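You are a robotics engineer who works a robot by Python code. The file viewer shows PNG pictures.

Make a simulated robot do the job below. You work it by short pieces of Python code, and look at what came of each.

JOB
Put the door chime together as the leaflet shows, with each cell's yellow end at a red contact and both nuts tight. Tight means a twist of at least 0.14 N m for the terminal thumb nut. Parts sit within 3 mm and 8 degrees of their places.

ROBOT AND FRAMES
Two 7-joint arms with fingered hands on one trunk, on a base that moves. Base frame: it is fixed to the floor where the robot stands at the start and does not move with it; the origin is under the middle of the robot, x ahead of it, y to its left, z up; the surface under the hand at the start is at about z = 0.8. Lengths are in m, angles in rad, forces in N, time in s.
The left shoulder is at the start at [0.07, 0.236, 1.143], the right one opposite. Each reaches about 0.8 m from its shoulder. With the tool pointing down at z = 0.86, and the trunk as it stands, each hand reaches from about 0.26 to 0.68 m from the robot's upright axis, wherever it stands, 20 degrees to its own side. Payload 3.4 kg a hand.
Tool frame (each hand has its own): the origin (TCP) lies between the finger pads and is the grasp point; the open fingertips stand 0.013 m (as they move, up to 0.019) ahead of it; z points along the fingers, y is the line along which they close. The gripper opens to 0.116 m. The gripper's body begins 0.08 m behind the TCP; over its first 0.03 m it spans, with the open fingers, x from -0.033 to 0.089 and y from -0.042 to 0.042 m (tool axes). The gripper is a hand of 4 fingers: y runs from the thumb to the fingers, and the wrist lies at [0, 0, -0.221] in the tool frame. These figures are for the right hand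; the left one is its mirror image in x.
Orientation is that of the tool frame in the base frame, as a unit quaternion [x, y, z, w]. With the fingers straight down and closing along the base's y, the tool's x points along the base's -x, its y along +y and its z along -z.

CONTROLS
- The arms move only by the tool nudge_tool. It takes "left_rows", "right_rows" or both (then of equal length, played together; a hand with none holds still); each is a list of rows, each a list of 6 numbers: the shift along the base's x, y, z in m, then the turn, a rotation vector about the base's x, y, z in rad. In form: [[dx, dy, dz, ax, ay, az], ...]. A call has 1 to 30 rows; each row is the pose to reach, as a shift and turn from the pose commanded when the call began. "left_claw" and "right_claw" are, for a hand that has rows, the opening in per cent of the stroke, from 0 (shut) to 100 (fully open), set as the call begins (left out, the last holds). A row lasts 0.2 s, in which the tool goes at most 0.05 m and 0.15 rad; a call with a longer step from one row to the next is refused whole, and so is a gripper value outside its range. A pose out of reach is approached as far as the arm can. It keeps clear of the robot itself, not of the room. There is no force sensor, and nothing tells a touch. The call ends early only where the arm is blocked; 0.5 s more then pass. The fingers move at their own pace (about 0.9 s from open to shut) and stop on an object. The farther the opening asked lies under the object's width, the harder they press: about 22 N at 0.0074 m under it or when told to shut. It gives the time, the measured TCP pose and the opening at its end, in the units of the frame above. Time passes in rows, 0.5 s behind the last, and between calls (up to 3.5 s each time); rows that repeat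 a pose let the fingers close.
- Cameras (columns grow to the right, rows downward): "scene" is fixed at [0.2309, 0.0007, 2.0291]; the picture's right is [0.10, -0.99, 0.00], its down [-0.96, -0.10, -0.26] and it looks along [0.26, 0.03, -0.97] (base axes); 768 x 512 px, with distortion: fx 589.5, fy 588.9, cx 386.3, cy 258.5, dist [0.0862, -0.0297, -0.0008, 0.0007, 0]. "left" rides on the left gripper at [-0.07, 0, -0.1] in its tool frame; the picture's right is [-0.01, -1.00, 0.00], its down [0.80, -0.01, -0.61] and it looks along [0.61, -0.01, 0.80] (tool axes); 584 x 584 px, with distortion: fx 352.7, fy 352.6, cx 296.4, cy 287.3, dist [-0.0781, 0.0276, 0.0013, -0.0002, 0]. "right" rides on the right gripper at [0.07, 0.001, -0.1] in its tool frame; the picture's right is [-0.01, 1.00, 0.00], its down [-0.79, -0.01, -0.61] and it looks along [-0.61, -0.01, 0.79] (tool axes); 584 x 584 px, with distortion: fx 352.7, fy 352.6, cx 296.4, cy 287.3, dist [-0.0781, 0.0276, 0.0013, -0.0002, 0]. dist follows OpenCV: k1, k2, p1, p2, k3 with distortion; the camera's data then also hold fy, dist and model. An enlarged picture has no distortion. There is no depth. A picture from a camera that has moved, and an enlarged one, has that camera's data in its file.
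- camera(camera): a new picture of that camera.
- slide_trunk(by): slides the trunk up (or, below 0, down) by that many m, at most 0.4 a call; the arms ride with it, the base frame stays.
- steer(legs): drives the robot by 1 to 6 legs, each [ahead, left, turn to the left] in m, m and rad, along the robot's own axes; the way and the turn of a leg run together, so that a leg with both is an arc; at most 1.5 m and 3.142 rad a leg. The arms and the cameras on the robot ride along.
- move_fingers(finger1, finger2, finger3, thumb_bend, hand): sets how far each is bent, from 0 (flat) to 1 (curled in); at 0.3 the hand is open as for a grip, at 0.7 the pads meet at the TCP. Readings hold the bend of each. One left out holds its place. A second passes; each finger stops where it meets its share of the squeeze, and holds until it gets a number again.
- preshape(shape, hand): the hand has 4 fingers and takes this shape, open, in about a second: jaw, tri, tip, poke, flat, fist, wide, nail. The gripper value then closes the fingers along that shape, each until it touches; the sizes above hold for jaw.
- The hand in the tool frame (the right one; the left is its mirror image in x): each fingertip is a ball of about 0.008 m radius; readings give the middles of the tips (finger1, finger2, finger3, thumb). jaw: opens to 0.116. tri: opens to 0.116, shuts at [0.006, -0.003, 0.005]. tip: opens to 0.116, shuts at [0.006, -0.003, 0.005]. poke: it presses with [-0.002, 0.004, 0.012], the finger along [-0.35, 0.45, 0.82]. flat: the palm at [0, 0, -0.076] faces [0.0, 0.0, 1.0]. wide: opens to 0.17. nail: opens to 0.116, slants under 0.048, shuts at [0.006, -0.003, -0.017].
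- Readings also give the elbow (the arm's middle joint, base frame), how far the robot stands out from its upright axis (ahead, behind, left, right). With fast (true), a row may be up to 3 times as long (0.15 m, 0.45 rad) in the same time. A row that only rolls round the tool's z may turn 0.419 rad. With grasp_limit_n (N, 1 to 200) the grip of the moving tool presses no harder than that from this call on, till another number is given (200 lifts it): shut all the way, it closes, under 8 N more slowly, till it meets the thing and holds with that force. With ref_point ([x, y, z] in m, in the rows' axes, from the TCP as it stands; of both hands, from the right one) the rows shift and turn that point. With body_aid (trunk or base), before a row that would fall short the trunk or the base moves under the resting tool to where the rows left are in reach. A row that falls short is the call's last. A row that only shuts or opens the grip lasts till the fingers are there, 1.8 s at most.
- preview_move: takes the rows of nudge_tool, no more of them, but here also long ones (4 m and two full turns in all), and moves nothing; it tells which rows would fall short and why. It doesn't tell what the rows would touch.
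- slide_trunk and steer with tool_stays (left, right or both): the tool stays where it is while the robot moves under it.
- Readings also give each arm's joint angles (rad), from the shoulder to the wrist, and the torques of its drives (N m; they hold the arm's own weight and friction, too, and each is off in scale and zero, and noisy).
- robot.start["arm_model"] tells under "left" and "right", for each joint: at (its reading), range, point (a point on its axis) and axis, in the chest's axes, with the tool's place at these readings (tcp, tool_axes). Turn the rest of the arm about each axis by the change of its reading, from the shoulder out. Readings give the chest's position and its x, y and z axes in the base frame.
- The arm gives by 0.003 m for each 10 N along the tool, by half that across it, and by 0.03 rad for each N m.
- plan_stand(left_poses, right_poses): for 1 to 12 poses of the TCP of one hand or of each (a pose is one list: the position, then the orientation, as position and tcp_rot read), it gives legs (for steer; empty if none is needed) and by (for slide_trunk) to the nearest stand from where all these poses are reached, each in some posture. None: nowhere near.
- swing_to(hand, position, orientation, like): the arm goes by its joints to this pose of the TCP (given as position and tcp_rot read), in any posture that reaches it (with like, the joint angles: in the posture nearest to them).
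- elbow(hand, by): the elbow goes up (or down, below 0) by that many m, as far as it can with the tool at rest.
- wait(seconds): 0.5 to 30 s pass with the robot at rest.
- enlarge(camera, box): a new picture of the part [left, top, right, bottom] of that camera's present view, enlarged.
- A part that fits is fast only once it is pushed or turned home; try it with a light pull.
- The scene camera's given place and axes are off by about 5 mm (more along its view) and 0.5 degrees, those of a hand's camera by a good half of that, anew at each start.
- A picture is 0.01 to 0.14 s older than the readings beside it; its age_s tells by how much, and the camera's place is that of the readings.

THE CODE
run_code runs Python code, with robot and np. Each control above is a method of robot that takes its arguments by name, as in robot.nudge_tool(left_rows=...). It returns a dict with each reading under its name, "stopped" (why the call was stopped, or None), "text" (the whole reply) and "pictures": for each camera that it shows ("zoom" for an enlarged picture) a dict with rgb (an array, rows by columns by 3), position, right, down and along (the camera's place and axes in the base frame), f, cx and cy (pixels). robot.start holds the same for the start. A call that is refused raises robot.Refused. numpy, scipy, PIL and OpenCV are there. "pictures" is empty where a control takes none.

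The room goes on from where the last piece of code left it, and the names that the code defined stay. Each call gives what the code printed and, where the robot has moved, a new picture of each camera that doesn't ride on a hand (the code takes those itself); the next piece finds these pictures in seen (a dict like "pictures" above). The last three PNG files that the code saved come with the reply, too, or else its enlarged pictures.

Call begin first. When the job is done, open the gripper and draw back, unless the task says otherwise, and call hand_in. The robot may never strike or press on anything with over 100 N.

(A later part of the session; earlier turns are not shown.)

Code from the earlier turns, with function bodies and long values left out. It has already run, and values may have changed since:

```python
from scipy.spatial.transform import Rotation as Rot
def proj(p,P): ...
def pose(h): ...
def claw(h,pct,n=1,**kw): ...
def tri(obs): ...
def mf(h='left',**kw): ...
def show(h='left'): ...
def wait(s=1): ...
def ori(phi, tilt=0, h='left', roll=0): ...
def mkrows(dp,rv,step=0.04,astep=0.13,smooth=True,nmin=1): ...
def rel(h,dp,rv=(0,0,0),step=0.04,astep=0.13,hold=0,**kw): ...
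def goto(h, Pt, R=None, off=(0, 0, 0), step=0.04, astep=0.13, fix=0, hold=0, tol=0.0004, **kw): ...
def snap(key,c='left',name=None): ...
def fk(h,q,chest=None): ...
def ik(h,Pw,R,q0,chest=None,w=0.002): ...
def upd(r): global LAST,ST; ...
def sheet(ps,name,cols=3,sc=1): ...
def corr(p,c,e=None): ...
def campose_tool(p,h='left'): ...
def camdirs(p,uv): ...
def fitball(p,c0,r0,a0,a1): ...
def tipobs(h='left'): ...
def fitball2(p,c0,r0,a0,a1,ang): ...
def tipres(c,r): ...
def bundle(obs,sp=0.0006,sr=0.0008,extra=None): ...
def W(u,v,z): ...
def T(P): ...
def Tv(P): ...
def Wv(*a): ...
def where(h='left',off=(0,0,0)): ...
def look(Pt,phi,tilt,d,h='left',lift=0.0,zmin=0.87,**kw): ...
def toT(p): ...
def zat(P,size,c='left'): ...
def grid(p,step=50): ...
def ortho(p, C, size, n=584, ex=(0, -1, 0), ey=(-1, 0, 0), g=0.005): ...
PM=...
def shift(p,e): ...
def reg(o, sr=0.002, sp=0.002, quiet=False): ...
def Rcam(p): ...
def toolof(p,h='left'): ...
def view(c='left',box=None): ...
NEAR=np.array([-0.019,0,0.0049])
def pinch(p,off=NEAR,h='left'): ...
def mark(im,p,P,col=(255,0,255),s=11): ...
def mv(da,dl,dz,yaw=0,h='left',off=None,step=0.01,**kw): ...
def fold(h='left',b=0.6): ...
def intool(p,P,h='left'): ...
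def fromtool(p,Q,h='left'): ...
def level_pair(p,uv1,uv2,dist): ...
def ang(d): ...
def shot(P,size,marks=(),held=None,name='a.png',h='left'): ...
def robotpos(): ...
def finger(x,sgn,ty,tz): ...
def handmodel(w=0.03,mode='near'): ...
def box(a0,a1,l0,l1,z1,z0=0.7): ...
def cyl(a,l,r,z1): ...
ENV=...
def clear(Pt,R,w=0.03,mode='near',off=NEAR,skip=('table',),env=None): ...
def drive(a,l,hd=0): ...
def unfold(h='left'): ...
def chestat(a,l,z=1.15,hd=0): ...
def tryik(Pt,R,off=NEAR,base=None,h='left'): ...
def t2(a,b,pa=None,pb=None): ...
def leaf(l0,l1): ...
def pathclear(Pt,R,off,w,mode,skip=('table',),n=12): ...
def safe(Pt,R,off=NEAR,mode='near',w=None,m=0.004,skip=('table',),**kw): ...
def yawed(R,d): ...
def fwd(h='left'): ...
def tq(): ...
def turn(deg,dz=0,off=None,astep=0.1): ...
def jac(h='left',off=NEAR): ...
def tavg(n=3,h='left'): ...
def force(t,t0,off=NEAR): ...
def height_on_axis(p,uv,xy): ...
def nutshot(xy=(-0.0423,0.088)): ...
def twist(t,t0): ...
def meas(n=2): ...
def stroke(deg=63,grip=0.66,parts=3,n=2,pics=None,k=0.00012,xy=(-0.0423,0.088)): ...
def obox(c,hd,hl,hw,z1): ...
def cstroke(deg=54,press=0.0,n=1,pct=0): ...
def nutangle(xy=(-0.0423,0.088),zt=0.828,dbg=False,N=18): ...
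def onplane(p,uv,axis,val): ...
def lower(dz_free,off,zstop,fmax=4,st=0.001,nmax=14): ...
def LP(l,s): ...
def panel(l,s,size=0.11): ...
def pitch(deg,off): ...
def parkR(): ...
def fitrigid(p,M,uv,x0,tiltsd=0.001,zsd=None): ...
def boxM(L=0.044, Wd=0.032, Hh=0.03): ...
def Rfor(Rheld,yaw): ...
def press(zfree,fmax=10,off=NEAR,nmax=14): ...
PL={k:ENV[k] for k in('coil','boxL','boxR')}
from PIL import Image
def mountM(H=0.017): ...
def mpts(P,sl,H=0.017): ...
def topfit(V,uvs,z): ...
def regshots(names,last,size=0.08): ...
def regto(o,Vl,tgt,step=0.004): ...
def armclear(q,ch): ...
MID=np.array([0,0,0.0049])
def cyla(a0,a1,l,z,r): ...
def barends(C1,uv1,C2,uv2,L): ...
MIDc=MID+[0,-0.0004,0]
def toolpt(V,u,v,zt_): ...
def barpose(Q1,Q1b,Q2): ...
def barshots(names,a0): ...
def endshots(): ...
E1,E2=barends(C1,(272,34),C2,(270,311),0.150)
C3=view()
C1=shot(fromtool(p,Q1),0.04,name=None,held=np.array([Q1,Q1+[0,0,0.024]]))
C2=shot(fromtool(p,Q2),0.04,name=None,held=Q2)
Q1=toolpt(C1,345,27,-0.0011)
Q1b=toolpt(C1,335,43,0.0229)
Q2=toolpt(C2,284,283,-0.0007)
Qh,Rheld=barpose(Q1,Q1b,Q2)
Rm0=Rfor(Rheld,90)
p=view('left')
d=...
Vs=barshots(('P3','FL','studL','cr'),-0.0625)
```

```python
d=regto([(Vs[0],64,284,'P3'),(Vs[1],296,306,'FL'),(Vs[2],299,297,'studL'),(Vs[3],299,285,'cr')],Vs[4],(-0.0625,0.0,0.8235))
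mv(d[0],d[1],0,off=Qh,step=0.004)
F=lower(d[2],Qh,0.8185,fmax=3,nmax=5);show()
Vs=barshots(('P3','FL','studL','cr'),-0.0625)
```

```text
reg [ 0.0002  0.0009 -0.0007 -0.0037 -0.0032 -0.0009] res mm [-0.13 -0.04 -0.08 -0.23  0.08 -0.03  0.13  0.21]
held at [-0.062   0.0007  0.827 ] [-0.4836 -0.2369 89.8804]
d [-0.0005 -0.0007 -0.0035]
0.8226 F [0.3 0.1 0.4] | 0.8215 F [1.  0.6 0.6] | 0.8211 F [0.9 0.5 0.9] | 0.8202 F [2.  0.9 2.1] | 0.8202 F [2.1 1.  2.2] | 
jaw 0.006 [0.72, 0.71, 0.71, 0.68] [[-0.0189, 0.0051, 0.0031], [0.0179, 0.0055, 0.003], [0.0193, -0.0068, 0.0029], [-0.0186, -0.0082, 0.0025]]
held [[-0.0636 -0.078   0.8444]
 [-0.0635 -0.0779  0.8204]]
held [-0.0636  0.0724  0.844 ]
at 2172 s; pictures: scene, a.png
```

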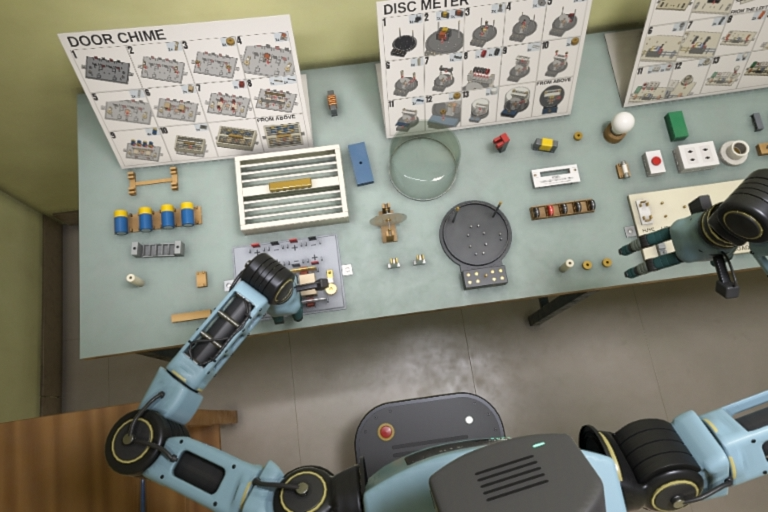

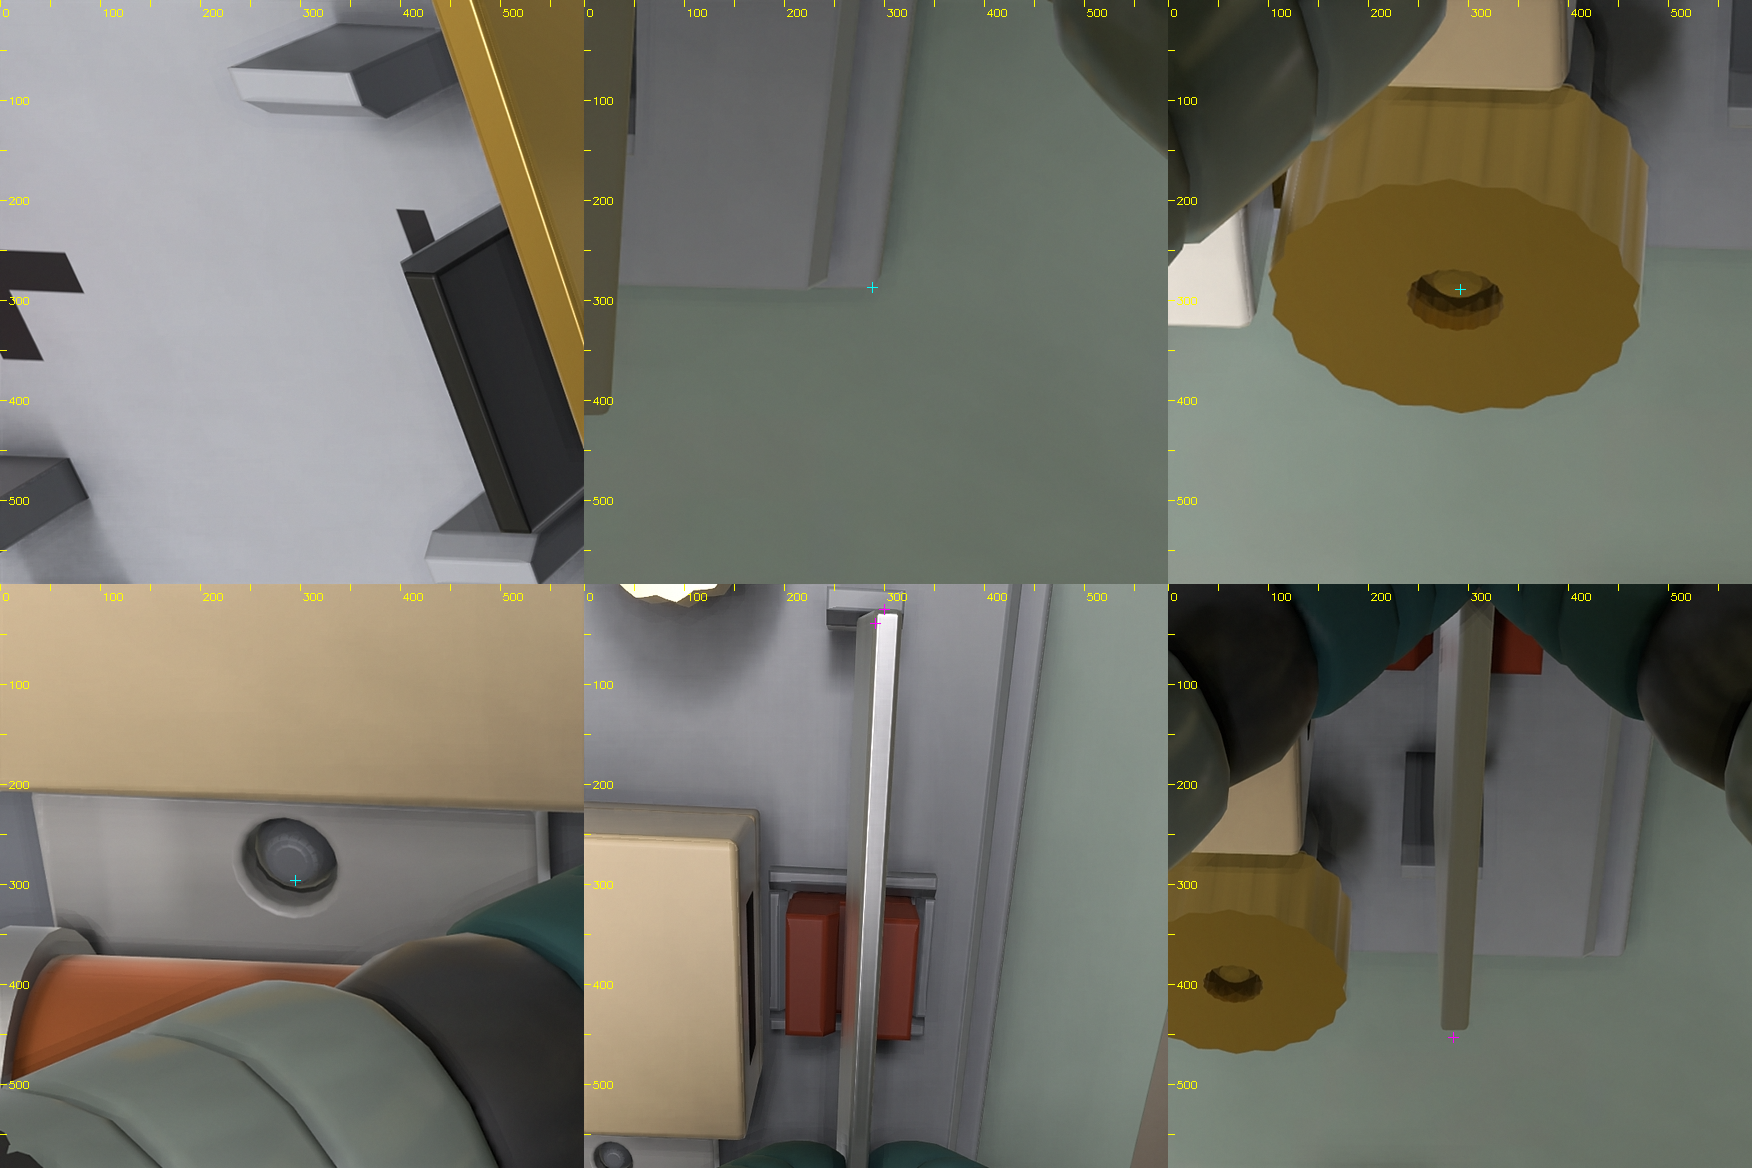

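```python
d=regto([(Vs[1],294,289,'FL'),(Vs[2],290,283,'studL'),(Vs[3],291,272,'cr')],Vs[4],(-0.0625,0.0,0.8195))
mv(d[0]*0.9,d[1]*0.9,0.0005,off=Qh,step=0.004);wait(0.5);mv(0,0,-0.002,off=Qh,step=0.002);wait(0.5)
Vs=barshots(('P4','FL','studL','cr'),-0.0625)
```

```text
reg [ 0.0002  0.0021 -0.0013 -0.0011 -0.0009  0.0009] res mm [-0.02 -0.19  0.03  0.13 -0.01  0.02]
held at [-0.0633 -0.0008  0.819 ] [-0.495  -0.1265 90.0556]
d [0.0008 0.0008 0.0005]
held [[-0.0623 -0.0774  0.8415]
 [-0.0622 -0.0773  0.8175]]
held [-0.0625  0.073   0.8414]
at 2175 s; pictures: scene, a.png
```

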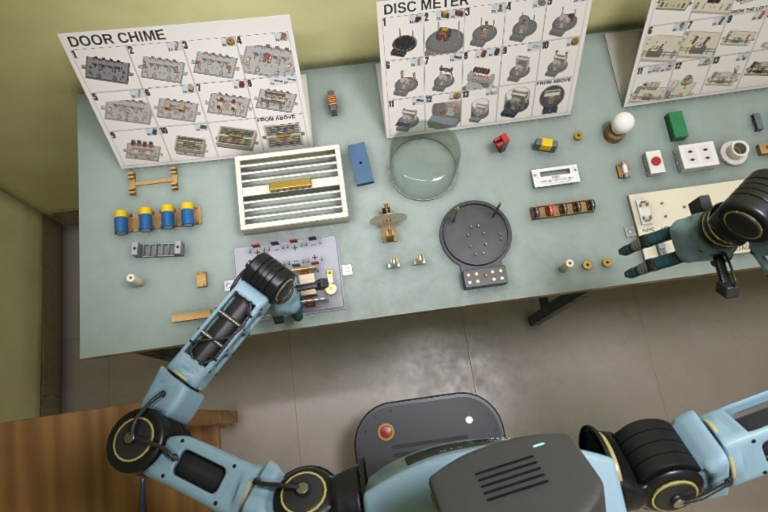

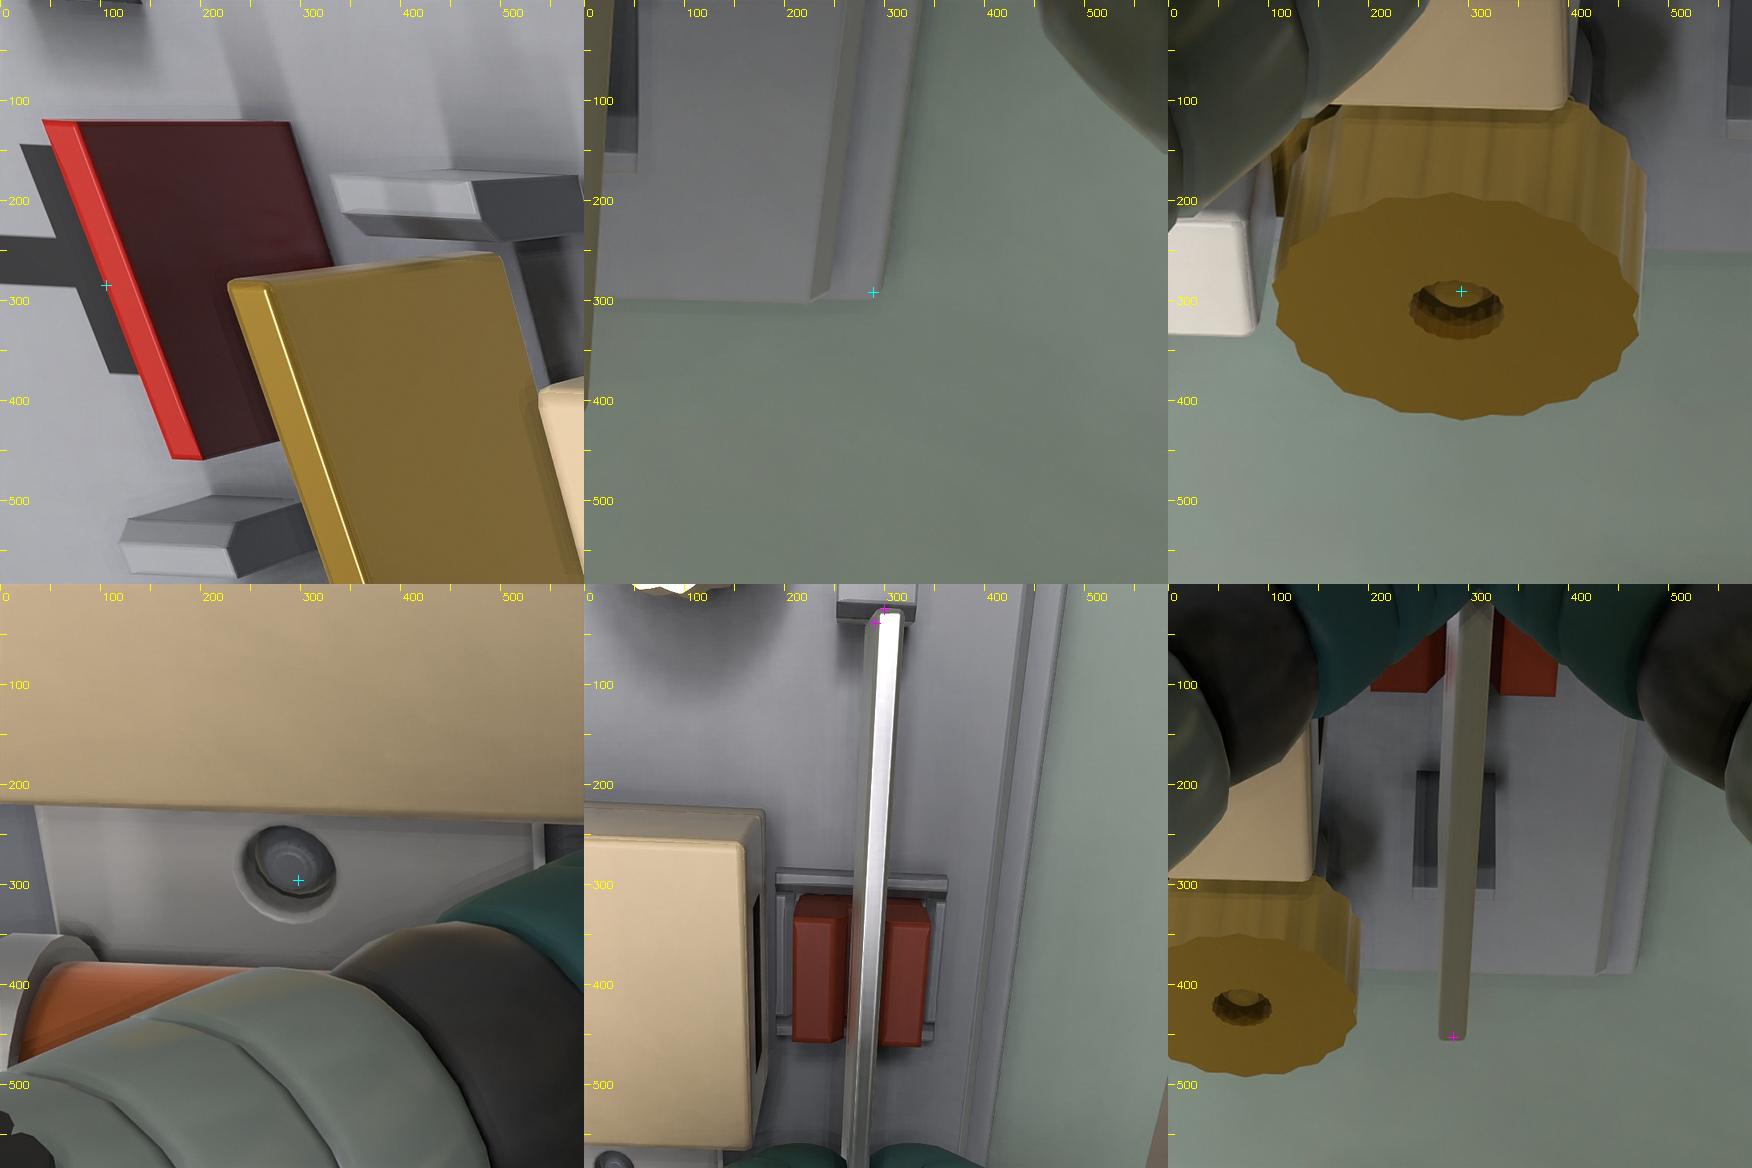

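```python
d=regto([(Vs[1],296,302,'FL'),(Vs[2],292,294,'studL'),(Vs[3],290,277,'cr')],Vs[4],(-0.0625,0.0,0.817))
mv(d[0]*0.9,d[1]*0.9,0,off=Qh,step=0.004);wait(0.5)
claw('left',6,3,grasp_limit_n=200);wait(0.5);show()
mv(0,0,0.012,off=Qh,step=0.003);mv(0,0,0.02,off=Qh,step=0.01);claw('left',40,2);mv(0,-0.012,0,off=Qh);wait(0.5)
Vs=[shot(PM[n],0.035,marks=[n],name=None) for n in ('P4','FL','studL','cr')]
Vs+=[shot((-0.0625,-0.07,0.8386),0.035,name=None,marks=[(-0.0625,-0.075,0.8386)]),shot((-0.0625,0.07,0.8386),0.035,name=None,marks=[(-0.0625,0.075,0.8386)])]
sheet([v['im'] for v in Vs],'a.png',3)
```

```text
reg [ 0.0001  0.0021 -0.0019 -0.0009 -0.0007 -0.0004] res mm [-0.02 -0.18 -0.05  0.14  0.05  0.01]
held at [-0.0621 -0.0002  0.8155] [-0.3871 -0.2292 90.0307]
d [-0.0004  0.0002  0.0015]
jaw 0.0067 [0.71, 0.7, 0.7, 0.68] [[-0.0184, 0.0062, 0.0032], [0.0193, 0.0086, 0.0035], [0.0189, -0.0081, 0.0031], [-0.0188, -0.0095, 0.0029]]
at 2183 s; pictures: scene, a.png
```

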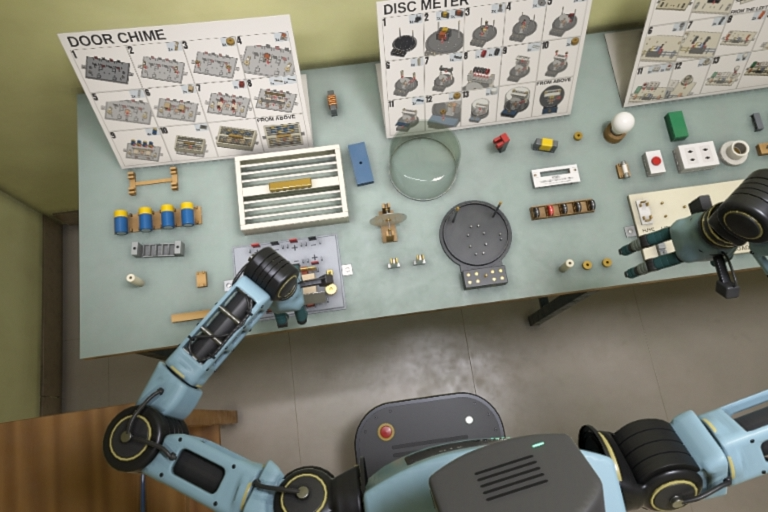

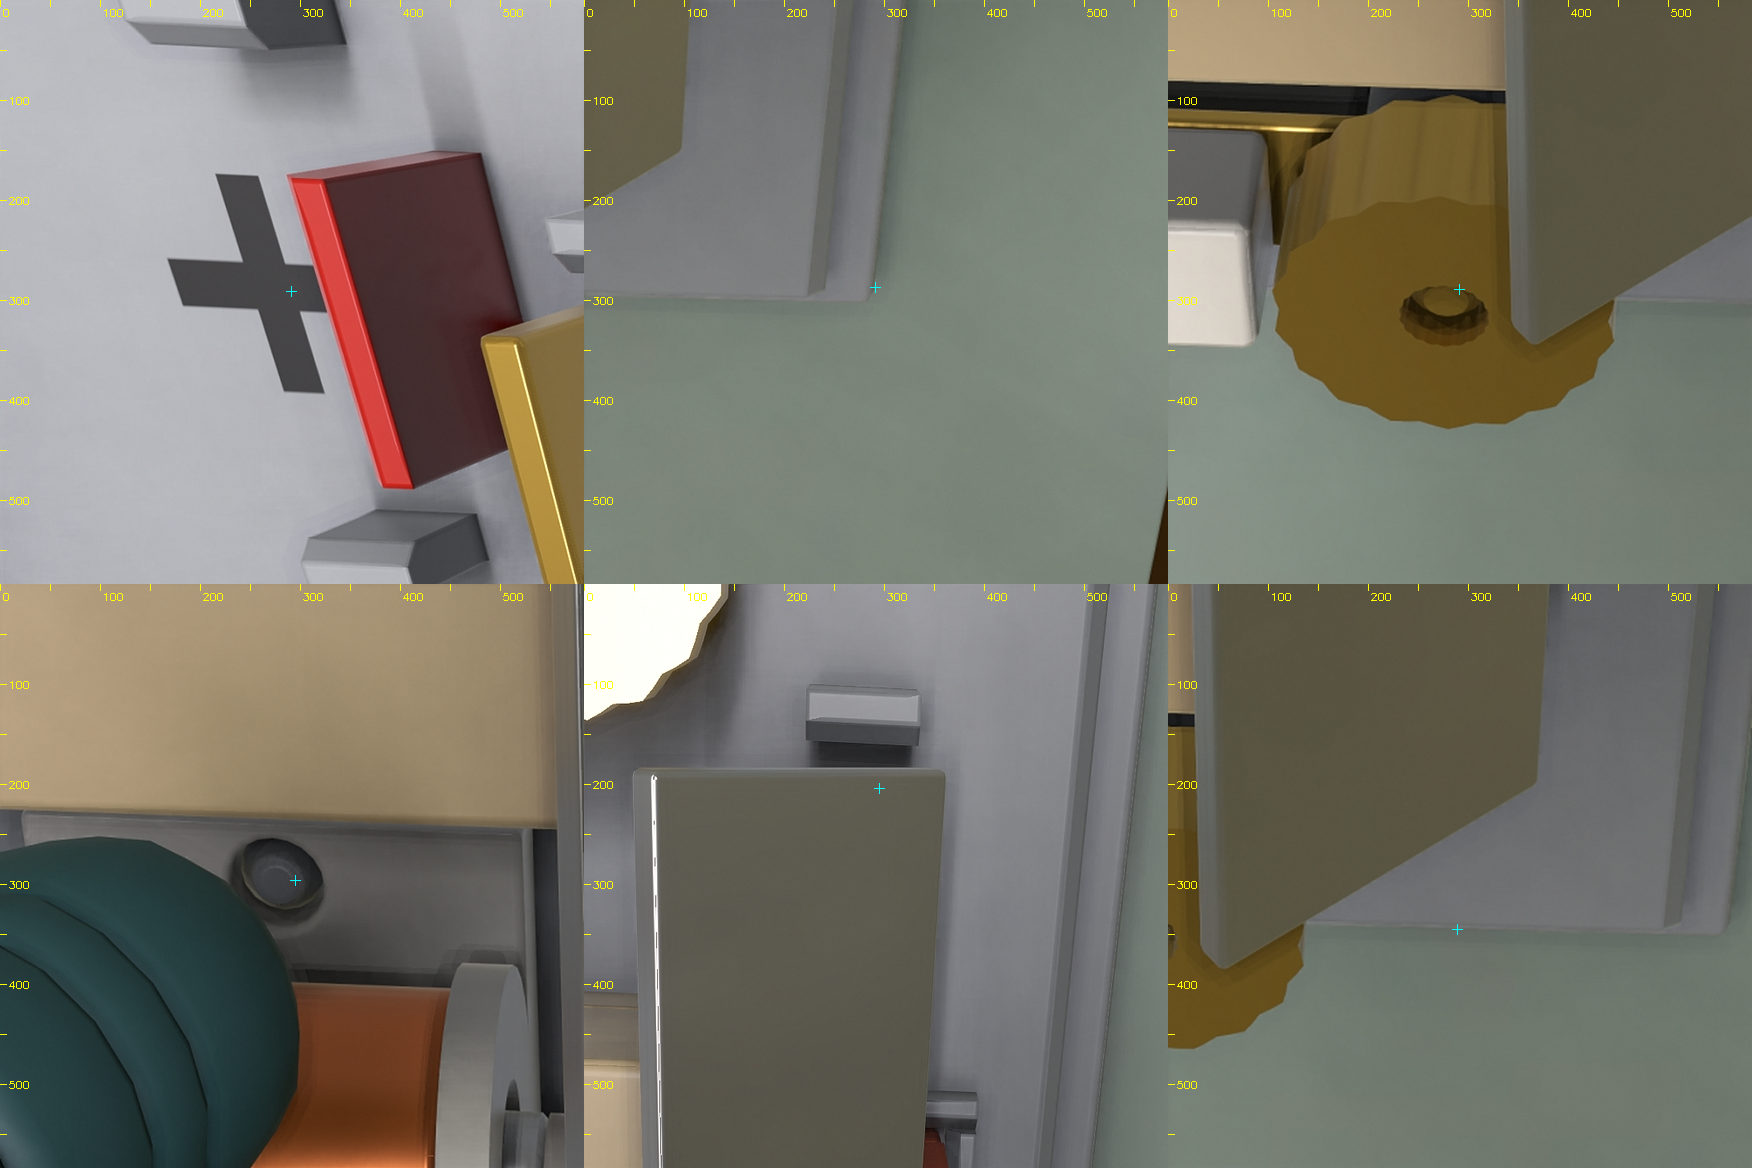

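```python
pA=view('left');Image.fromarray(pA['rgb']).save('a.png')
e=reg([(Vs[0],272,286,'P4'),(Vs[1],285,301,'FL'),(Vs[2],275,300,'studL'),(Vs[3],280,291,'cr')])
SA=[shift(v,e) for v in Vs]
s=view('scene',[225,250,360,340]);Image.fromarray(s['rgb']).save('c.png')
mv(0,0,0.03,off=MID);claw('left',100,2)
goto('left',(-0.09,0,0.91),ori(0,25),off=NEAR);wait(0.5)
V=shot((-0.055,0,0.83),0.19,name='b.png')
```

```text
reg [-0.0008  0.0006 -0.0011 -0.0026 -0.0012 -0.    ] res mm [-0.04 -0.1  -0.08 -0.16  0.13 -0.04 -0.    0.26]
at 2189 s; pictures: scene, a.png, c.png, b.png
```

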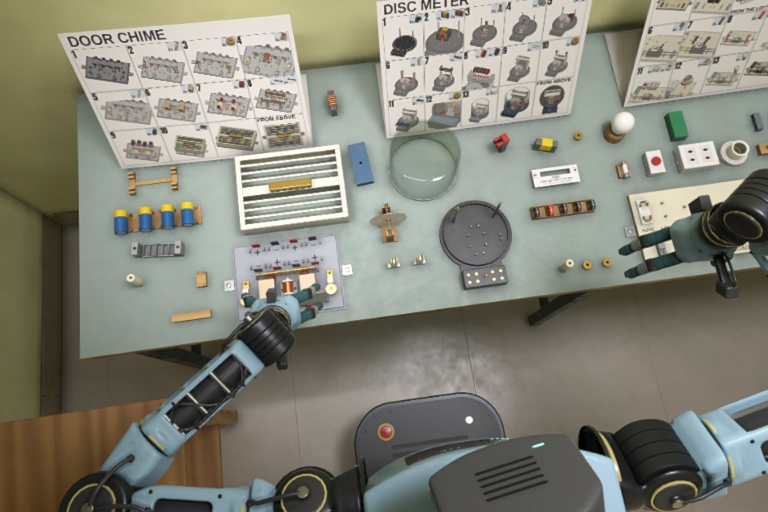

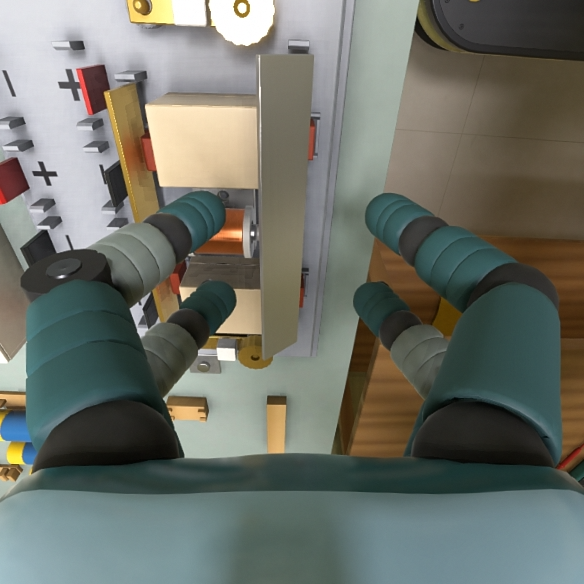

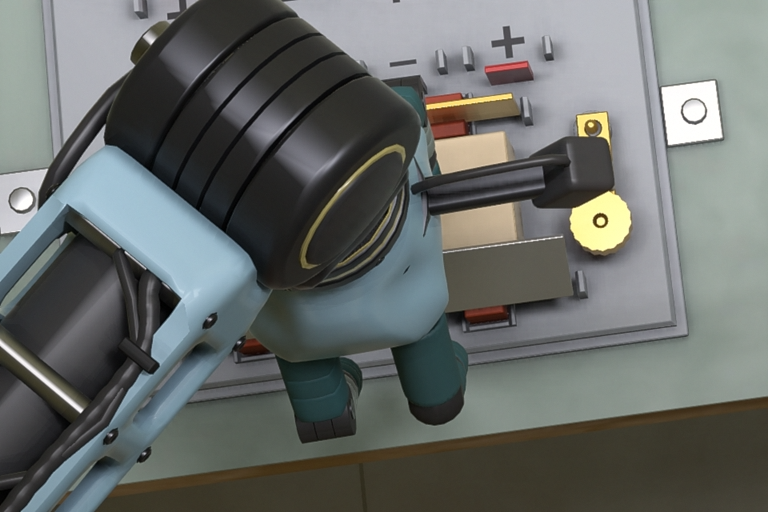

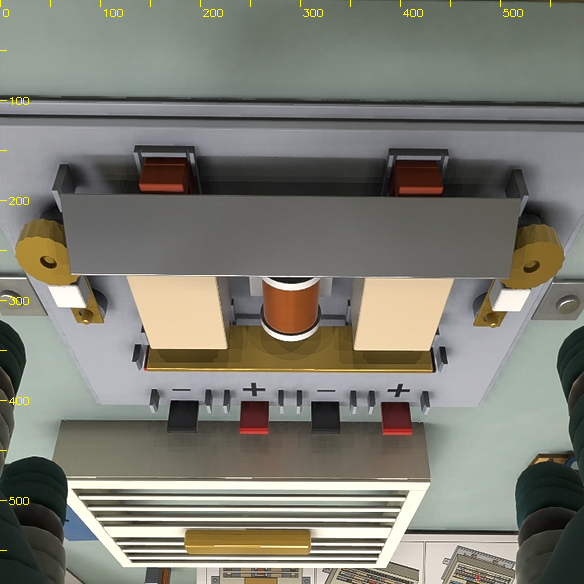

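```python
Vs=[shot((-0.058,-0.07,0.832),0.045,name=None),shot((-0.058,0.07,0.832),0.045,name=None)]+[shot(PM[n],0.035,marks=[n],name=None) for n in ('studL','studR','P1','P3')]
sheet([v['im'] for v in Vs],'a.png',3)
```

```text
at 2189 s; pictures: a.png
```

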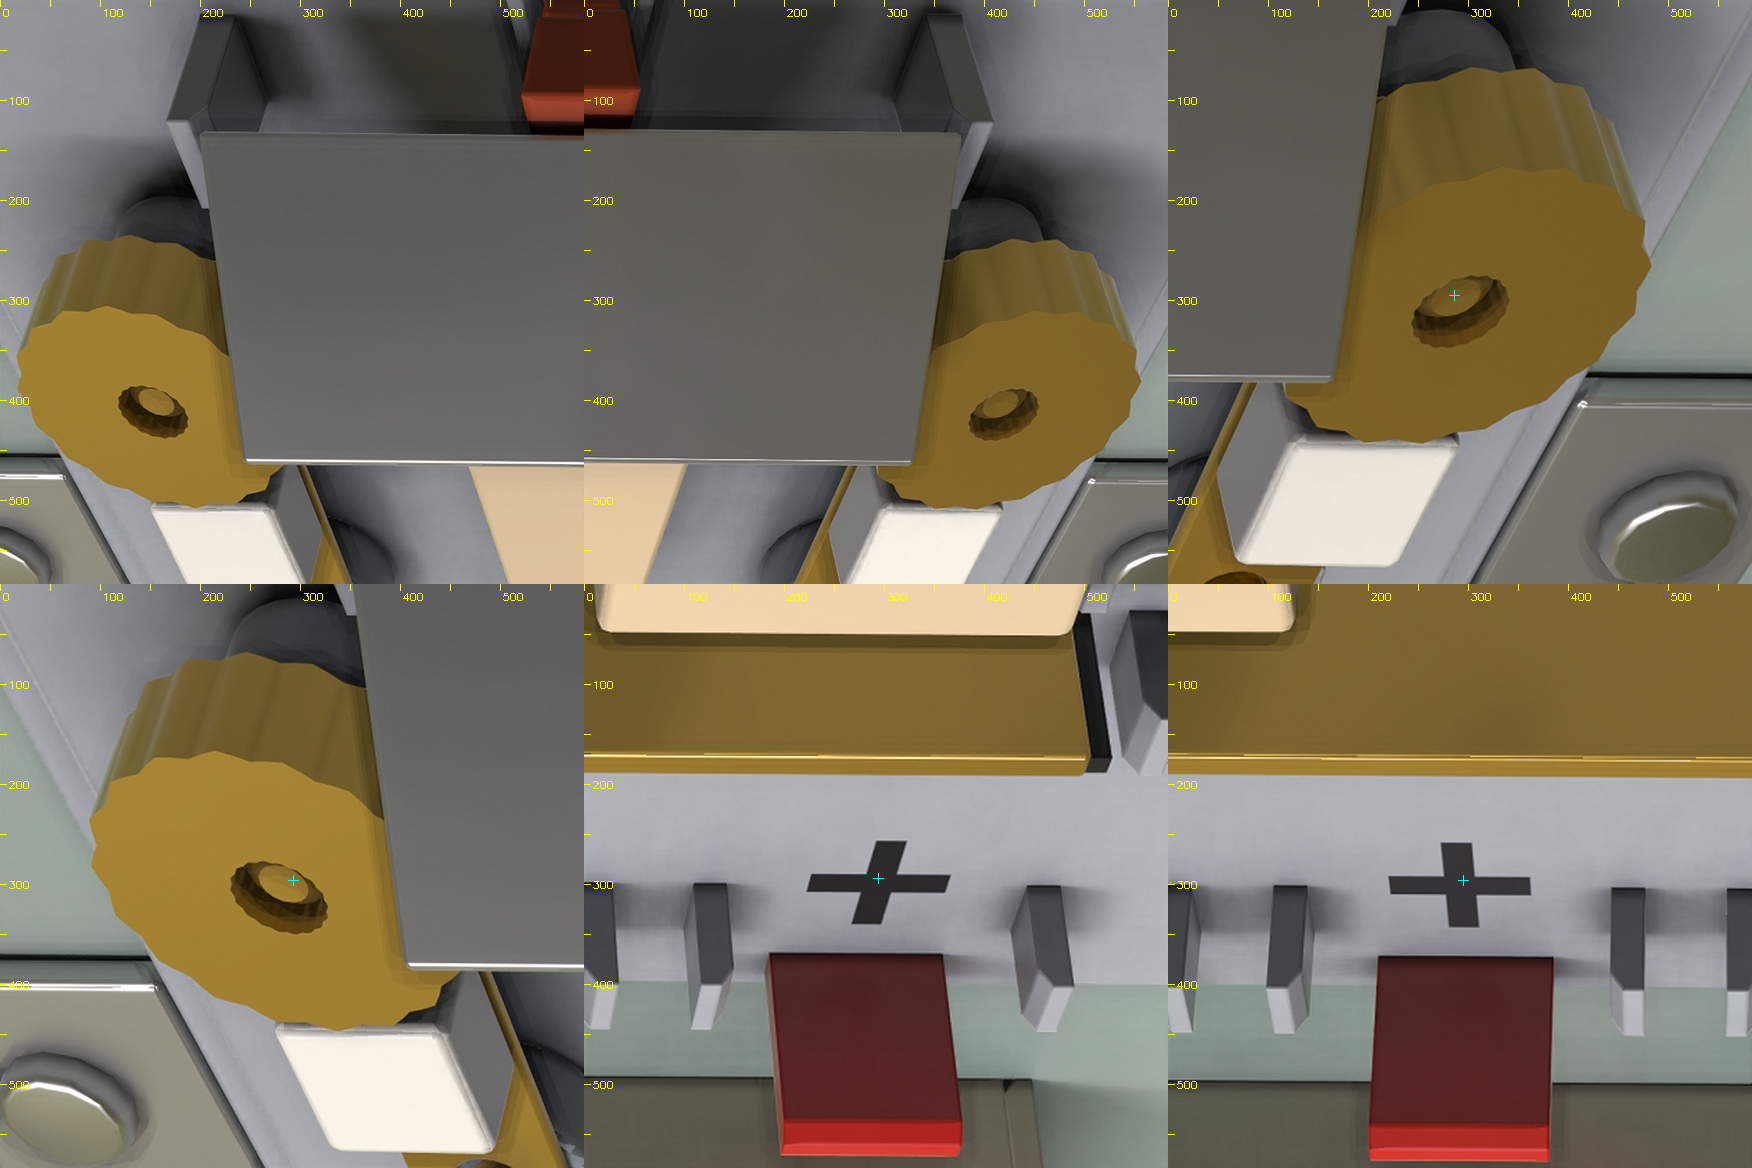

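```python
e=reg([(Vs[2],287,297,'studL'),(Vs[3],283,299,'studR'),(Vs[4],295,299,'P1'),(Vs[5],291,302,'P3')])
SB=[shift(v,e) for v in Vs]
for nm,o in (('R low front',[(SA[4],361,188),(SB[0],200,133)]),('R up front',[(SA[4],68,186),(SB[0],246,462)]),('L low front',[(SA[5],369,198),(SB[1],377,135)]),('L up front',[(SA[5],56,385),(SB[1],327,463)])):
    print(nm,tri(o))
```

```text
reg [ 0.0005  0.0003 -0.0008  0.0002  0.0006 -0.0006] res mm [ 0.03  0.02  0.    0.01 -0.08 -0.    0.03 -0.06]
R low front (array([-0.0679, -0.0749,  0.8252]), [0.0, 0.0])
R up front (array([-0.0491, -0.0749,  0.8411]), [0.0001, 0.0001])
L low front (array([-0.0681,  0.0748,  0.8255]), [0.0, 0.0])
L up front (array([-0.0494,  0.0747,  0.8416]), [0.0001, 0.0001])
at 2189 s; pictures: none, as the robot has not moved
```

```python
def slant(P0,P1,t=0.0012):
    P0=np.array(P0);P1=np.array(P1);u=(P1-P0)/np.linalg.norm(P1-P0);n=np.array([-u[1],u[0]]);m=(P0+P1)/2;hl=np.linalg.norm(P1-P0)/2
    def f(P):
        q2=P[:,[0,2]]-m;q=np.c_[abs(q2@u)-hl,abs(q2@n)-t,abs(P[:,1])-0.075]
        return np.linalg.norm(np.maximum(q,0),axis=1)+np.minimum(q.max(1),0)
    return f
PL['steel']=slant((-0.0672,0.8244),(-0.0485,0.8404))
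Rp=ori(90,0,roll=-20);PU=np.array([0,0.0055,0.004])
print(clear((-0.082,0,0.8265),Rp,-0.004,'all',PU,skip=(),env=PL)[:4])
goto('left',(-0.09,0,0.89),ori(45,0),off=MID,left_claw=0);goto('left',(-0.085,0,0.86),Rp,off=PU,step=0.02)
goto('left',(-0.083,0,0.828),Rp,off=PU,step=0.008,fix=1);wait(0.5);where('left',PU);show()
def endon(name='a.png',extra=()):
    Vs=[shot((-0.06,-0.06,0.83),0.05,name=None),shot((-0.065,-0.02,0.83),0.05,name=None,held=PU+[-0.0176,0,0])]+[shot(PM[n],0.035,marks=[n],name=None) for n in extra]
    sheet([v['im'] for v in Vs],name,3 if extra else 2);return Vs
Vs=endon(extra=('cr','studR','studL','FL'))
```

```text
[(0.0055, 'steel'), (0.0087, 'plate'), (0.0119, 'mfL'), (0.0119, 'mfR')]
left pt [-0.0823  0.0015  0.8296] phi 90.0 tilt -0.1 roll 20.3 q [0.824, 1.419, -1.265, 2.314, 0.878, -1.127, 1.033] w 0.0003
jaw 0.0003 [0.71, 0.72, 0.71, 0.7] [[-0.019, 0.0064, 0.005], [0.0195, 0.0032, 0.0038], [0.0189, -0.0062, 0.0043], [-0.0194, -0.0041, 0.0043]]
held [-0.0822 -0.0158  0.8295]
at 2196 s; pictures: scene, a.png
```

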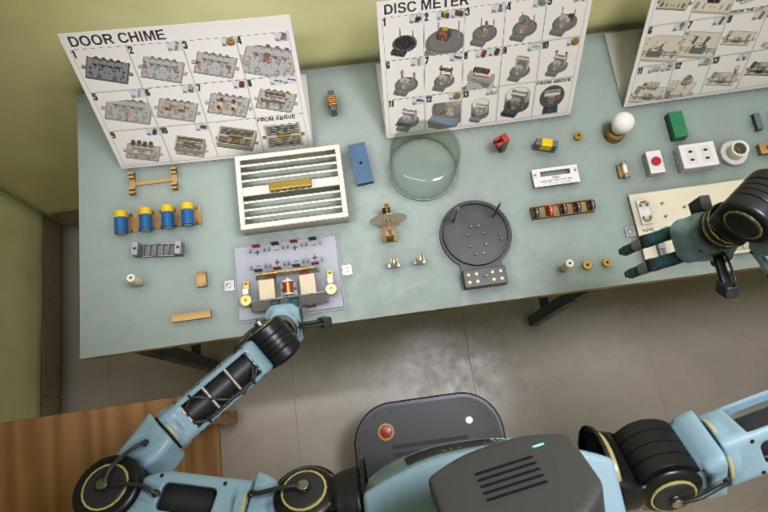

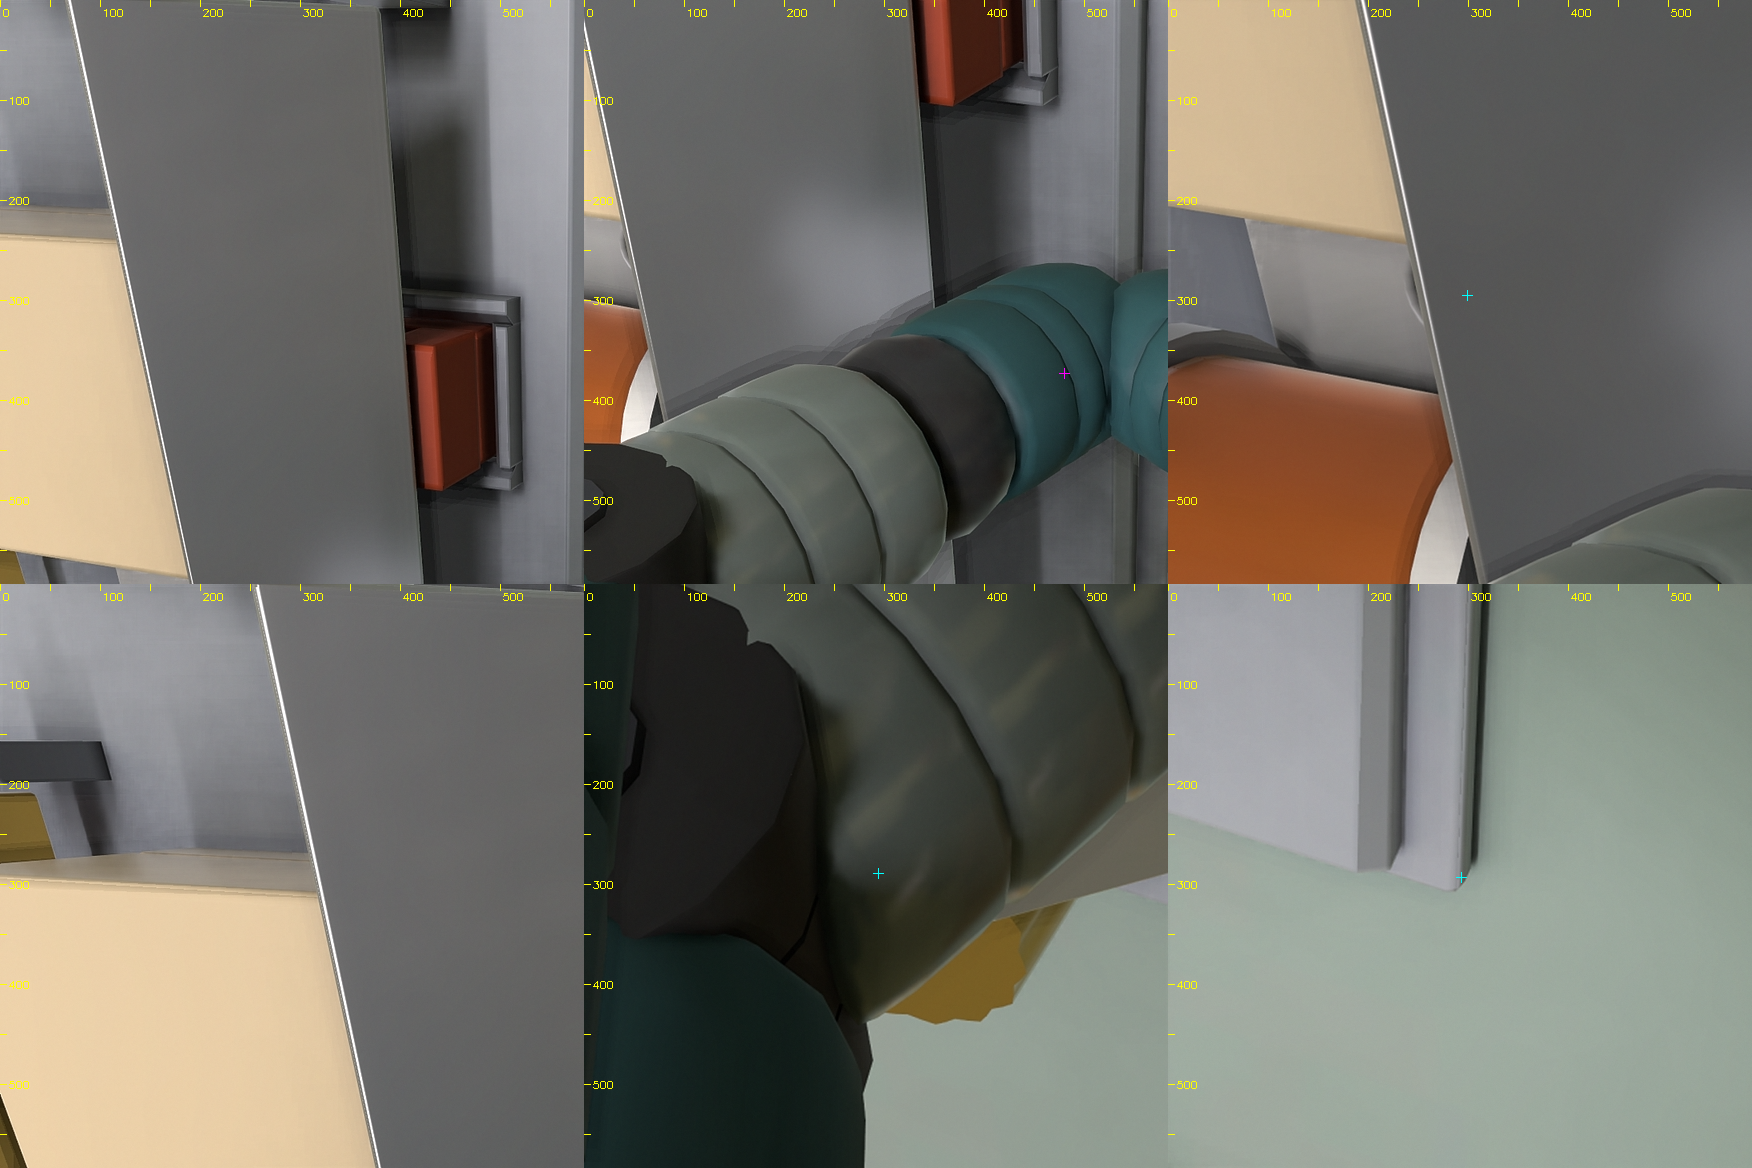

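```python
where('right')
goto('right',(-0.09,-0.3,1.03),ori(60,15,'right'))
r=goto('right',(-0.065,-0.2,0.895),ori(90,32,'right'),step=0.02);print(r.get('stopped'),r.get('short'));wait(0.5);where('right')
p=view('right');Image.fromarray(p['rgb']).save('b.png')
def side(size=0.06,P=(-0.06,-0.06,0.828)):
    V=zat(P,size,'right');V['im']=np.ascontiguousarray(V['rgb'][::-1,::-1]);return V
Image.fromarray(side()['im']).save('a.png')
```

```text
right pt [-0.1285 -0.6418  1.1236] phi 0.2 tilt -0.4 roll -0.1 q [2.405, 1.388, -1.866, 1.977, 1.934, -1.995, -0.929] w 0.1157
None None
right pt [-0.069  -0.2029  0.8951] phi 90.4 tilt 32.3 roll -0.1 q [1.592, 0.408, -1.838, 1.772, 1.696, -0.763, -1.868] w 0.1157
at 2201 s; pictures: scene, b.png, a.png
```

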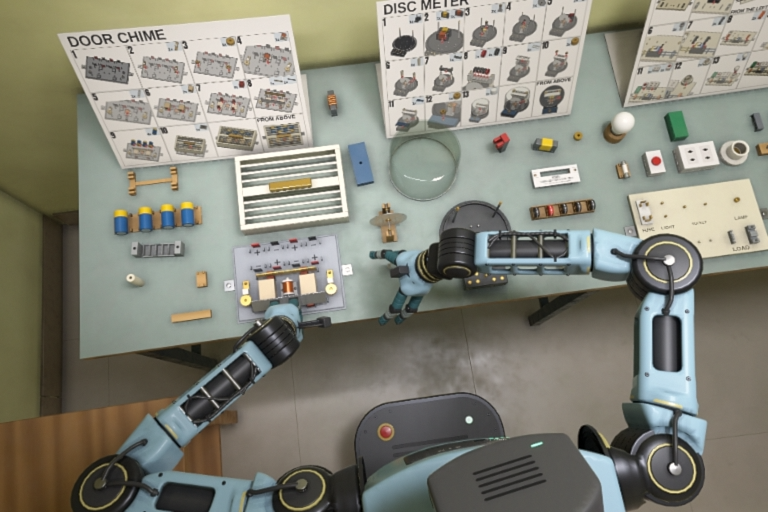

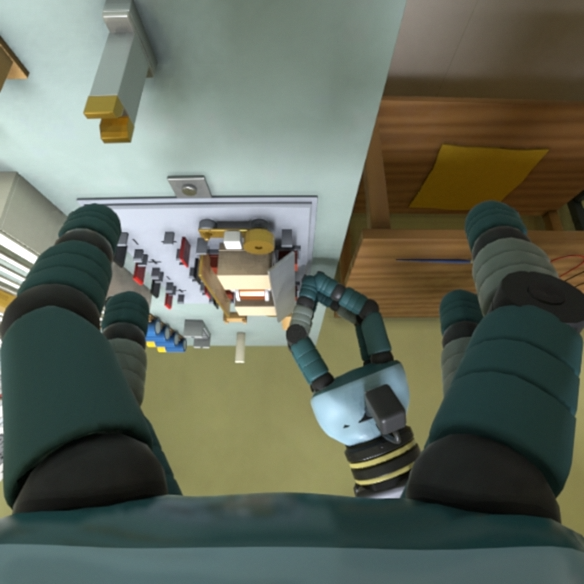

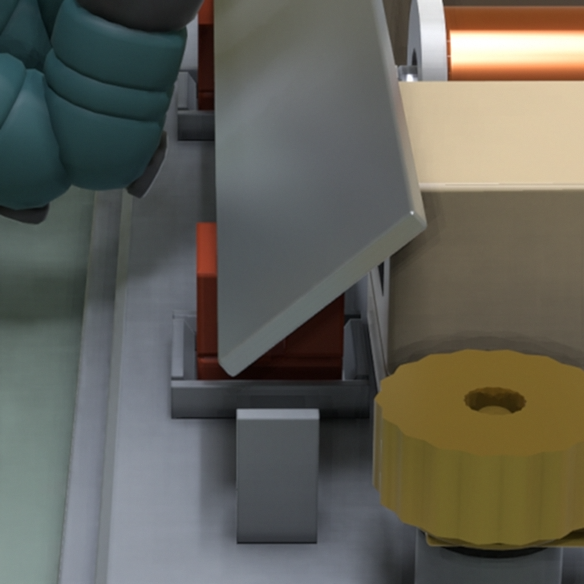

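```python
mv(0,-0.001,-0.003,off=PU,step=0.003);ims=[]
for da in (0.004,0.002,0.0015):
    mv(da,0,0,off=PU,step=0.001);wait(0.5);print(fromtool(view(),PU));ims.append(side(0.05,(-0.062,-0.055,0.83))['im'])
sheet(ims,'a.png',3)
```

```text
[-0.0782  0.0001  0.8266]
[-0.0769  0.0008  0.8254]
[-0.0745  0.0002  0.8255]
at 2207 s; pictures: scene, a.png
```

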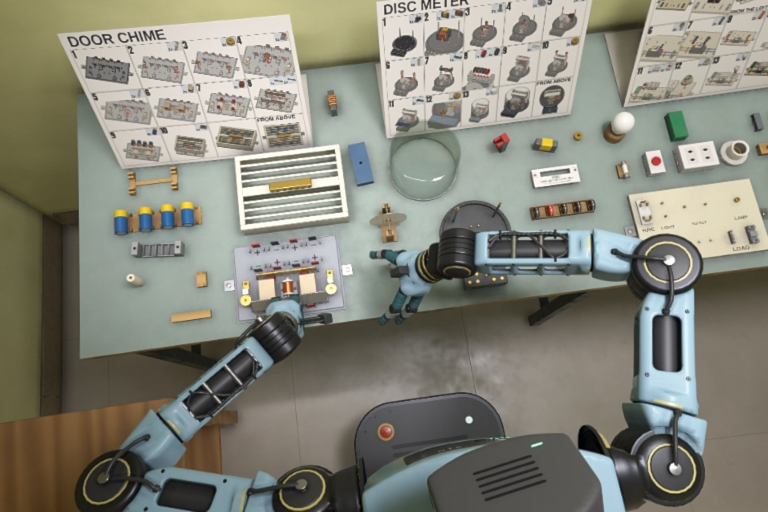

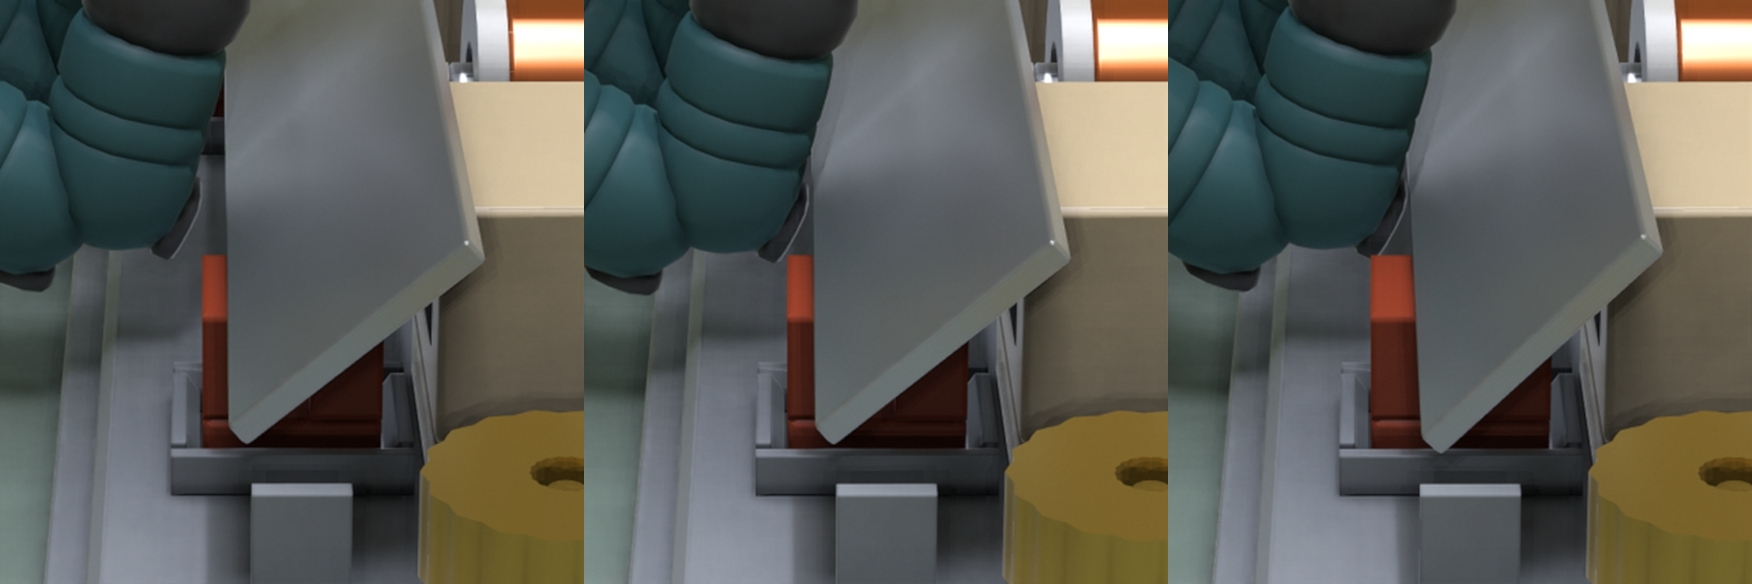

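```python
PN=PU+[-0.019,0,0];ims=[];im2=[]
mv(0,0,0,yaw=-3.5,off=PN,astep=0.02);wait(0.5);ims.append(side(0.05,(-0.062,-0.055,0.83))['im']);im2.append(shot((-0.06,0,0.83),0.15,name=None)['im'])
for da in (0.0012,0.0012):
    mv(da,0,0,off=PU,step=0.001);wait(0.5);print(fromtool(view(),PU));ims.append(side(0.05,(-0.062,-0.055,0.83))['im']);im2.append(shot((-0.06,0,0.83),0.15,name=None)['im'])
sheet(ims+im2,'a.png',3)
```

```text
[-0.0726 -0.0002  0.8263]
[-0.0715 -0.0007  0.8261]
at 2211 s; pictures: scene, a.png
```

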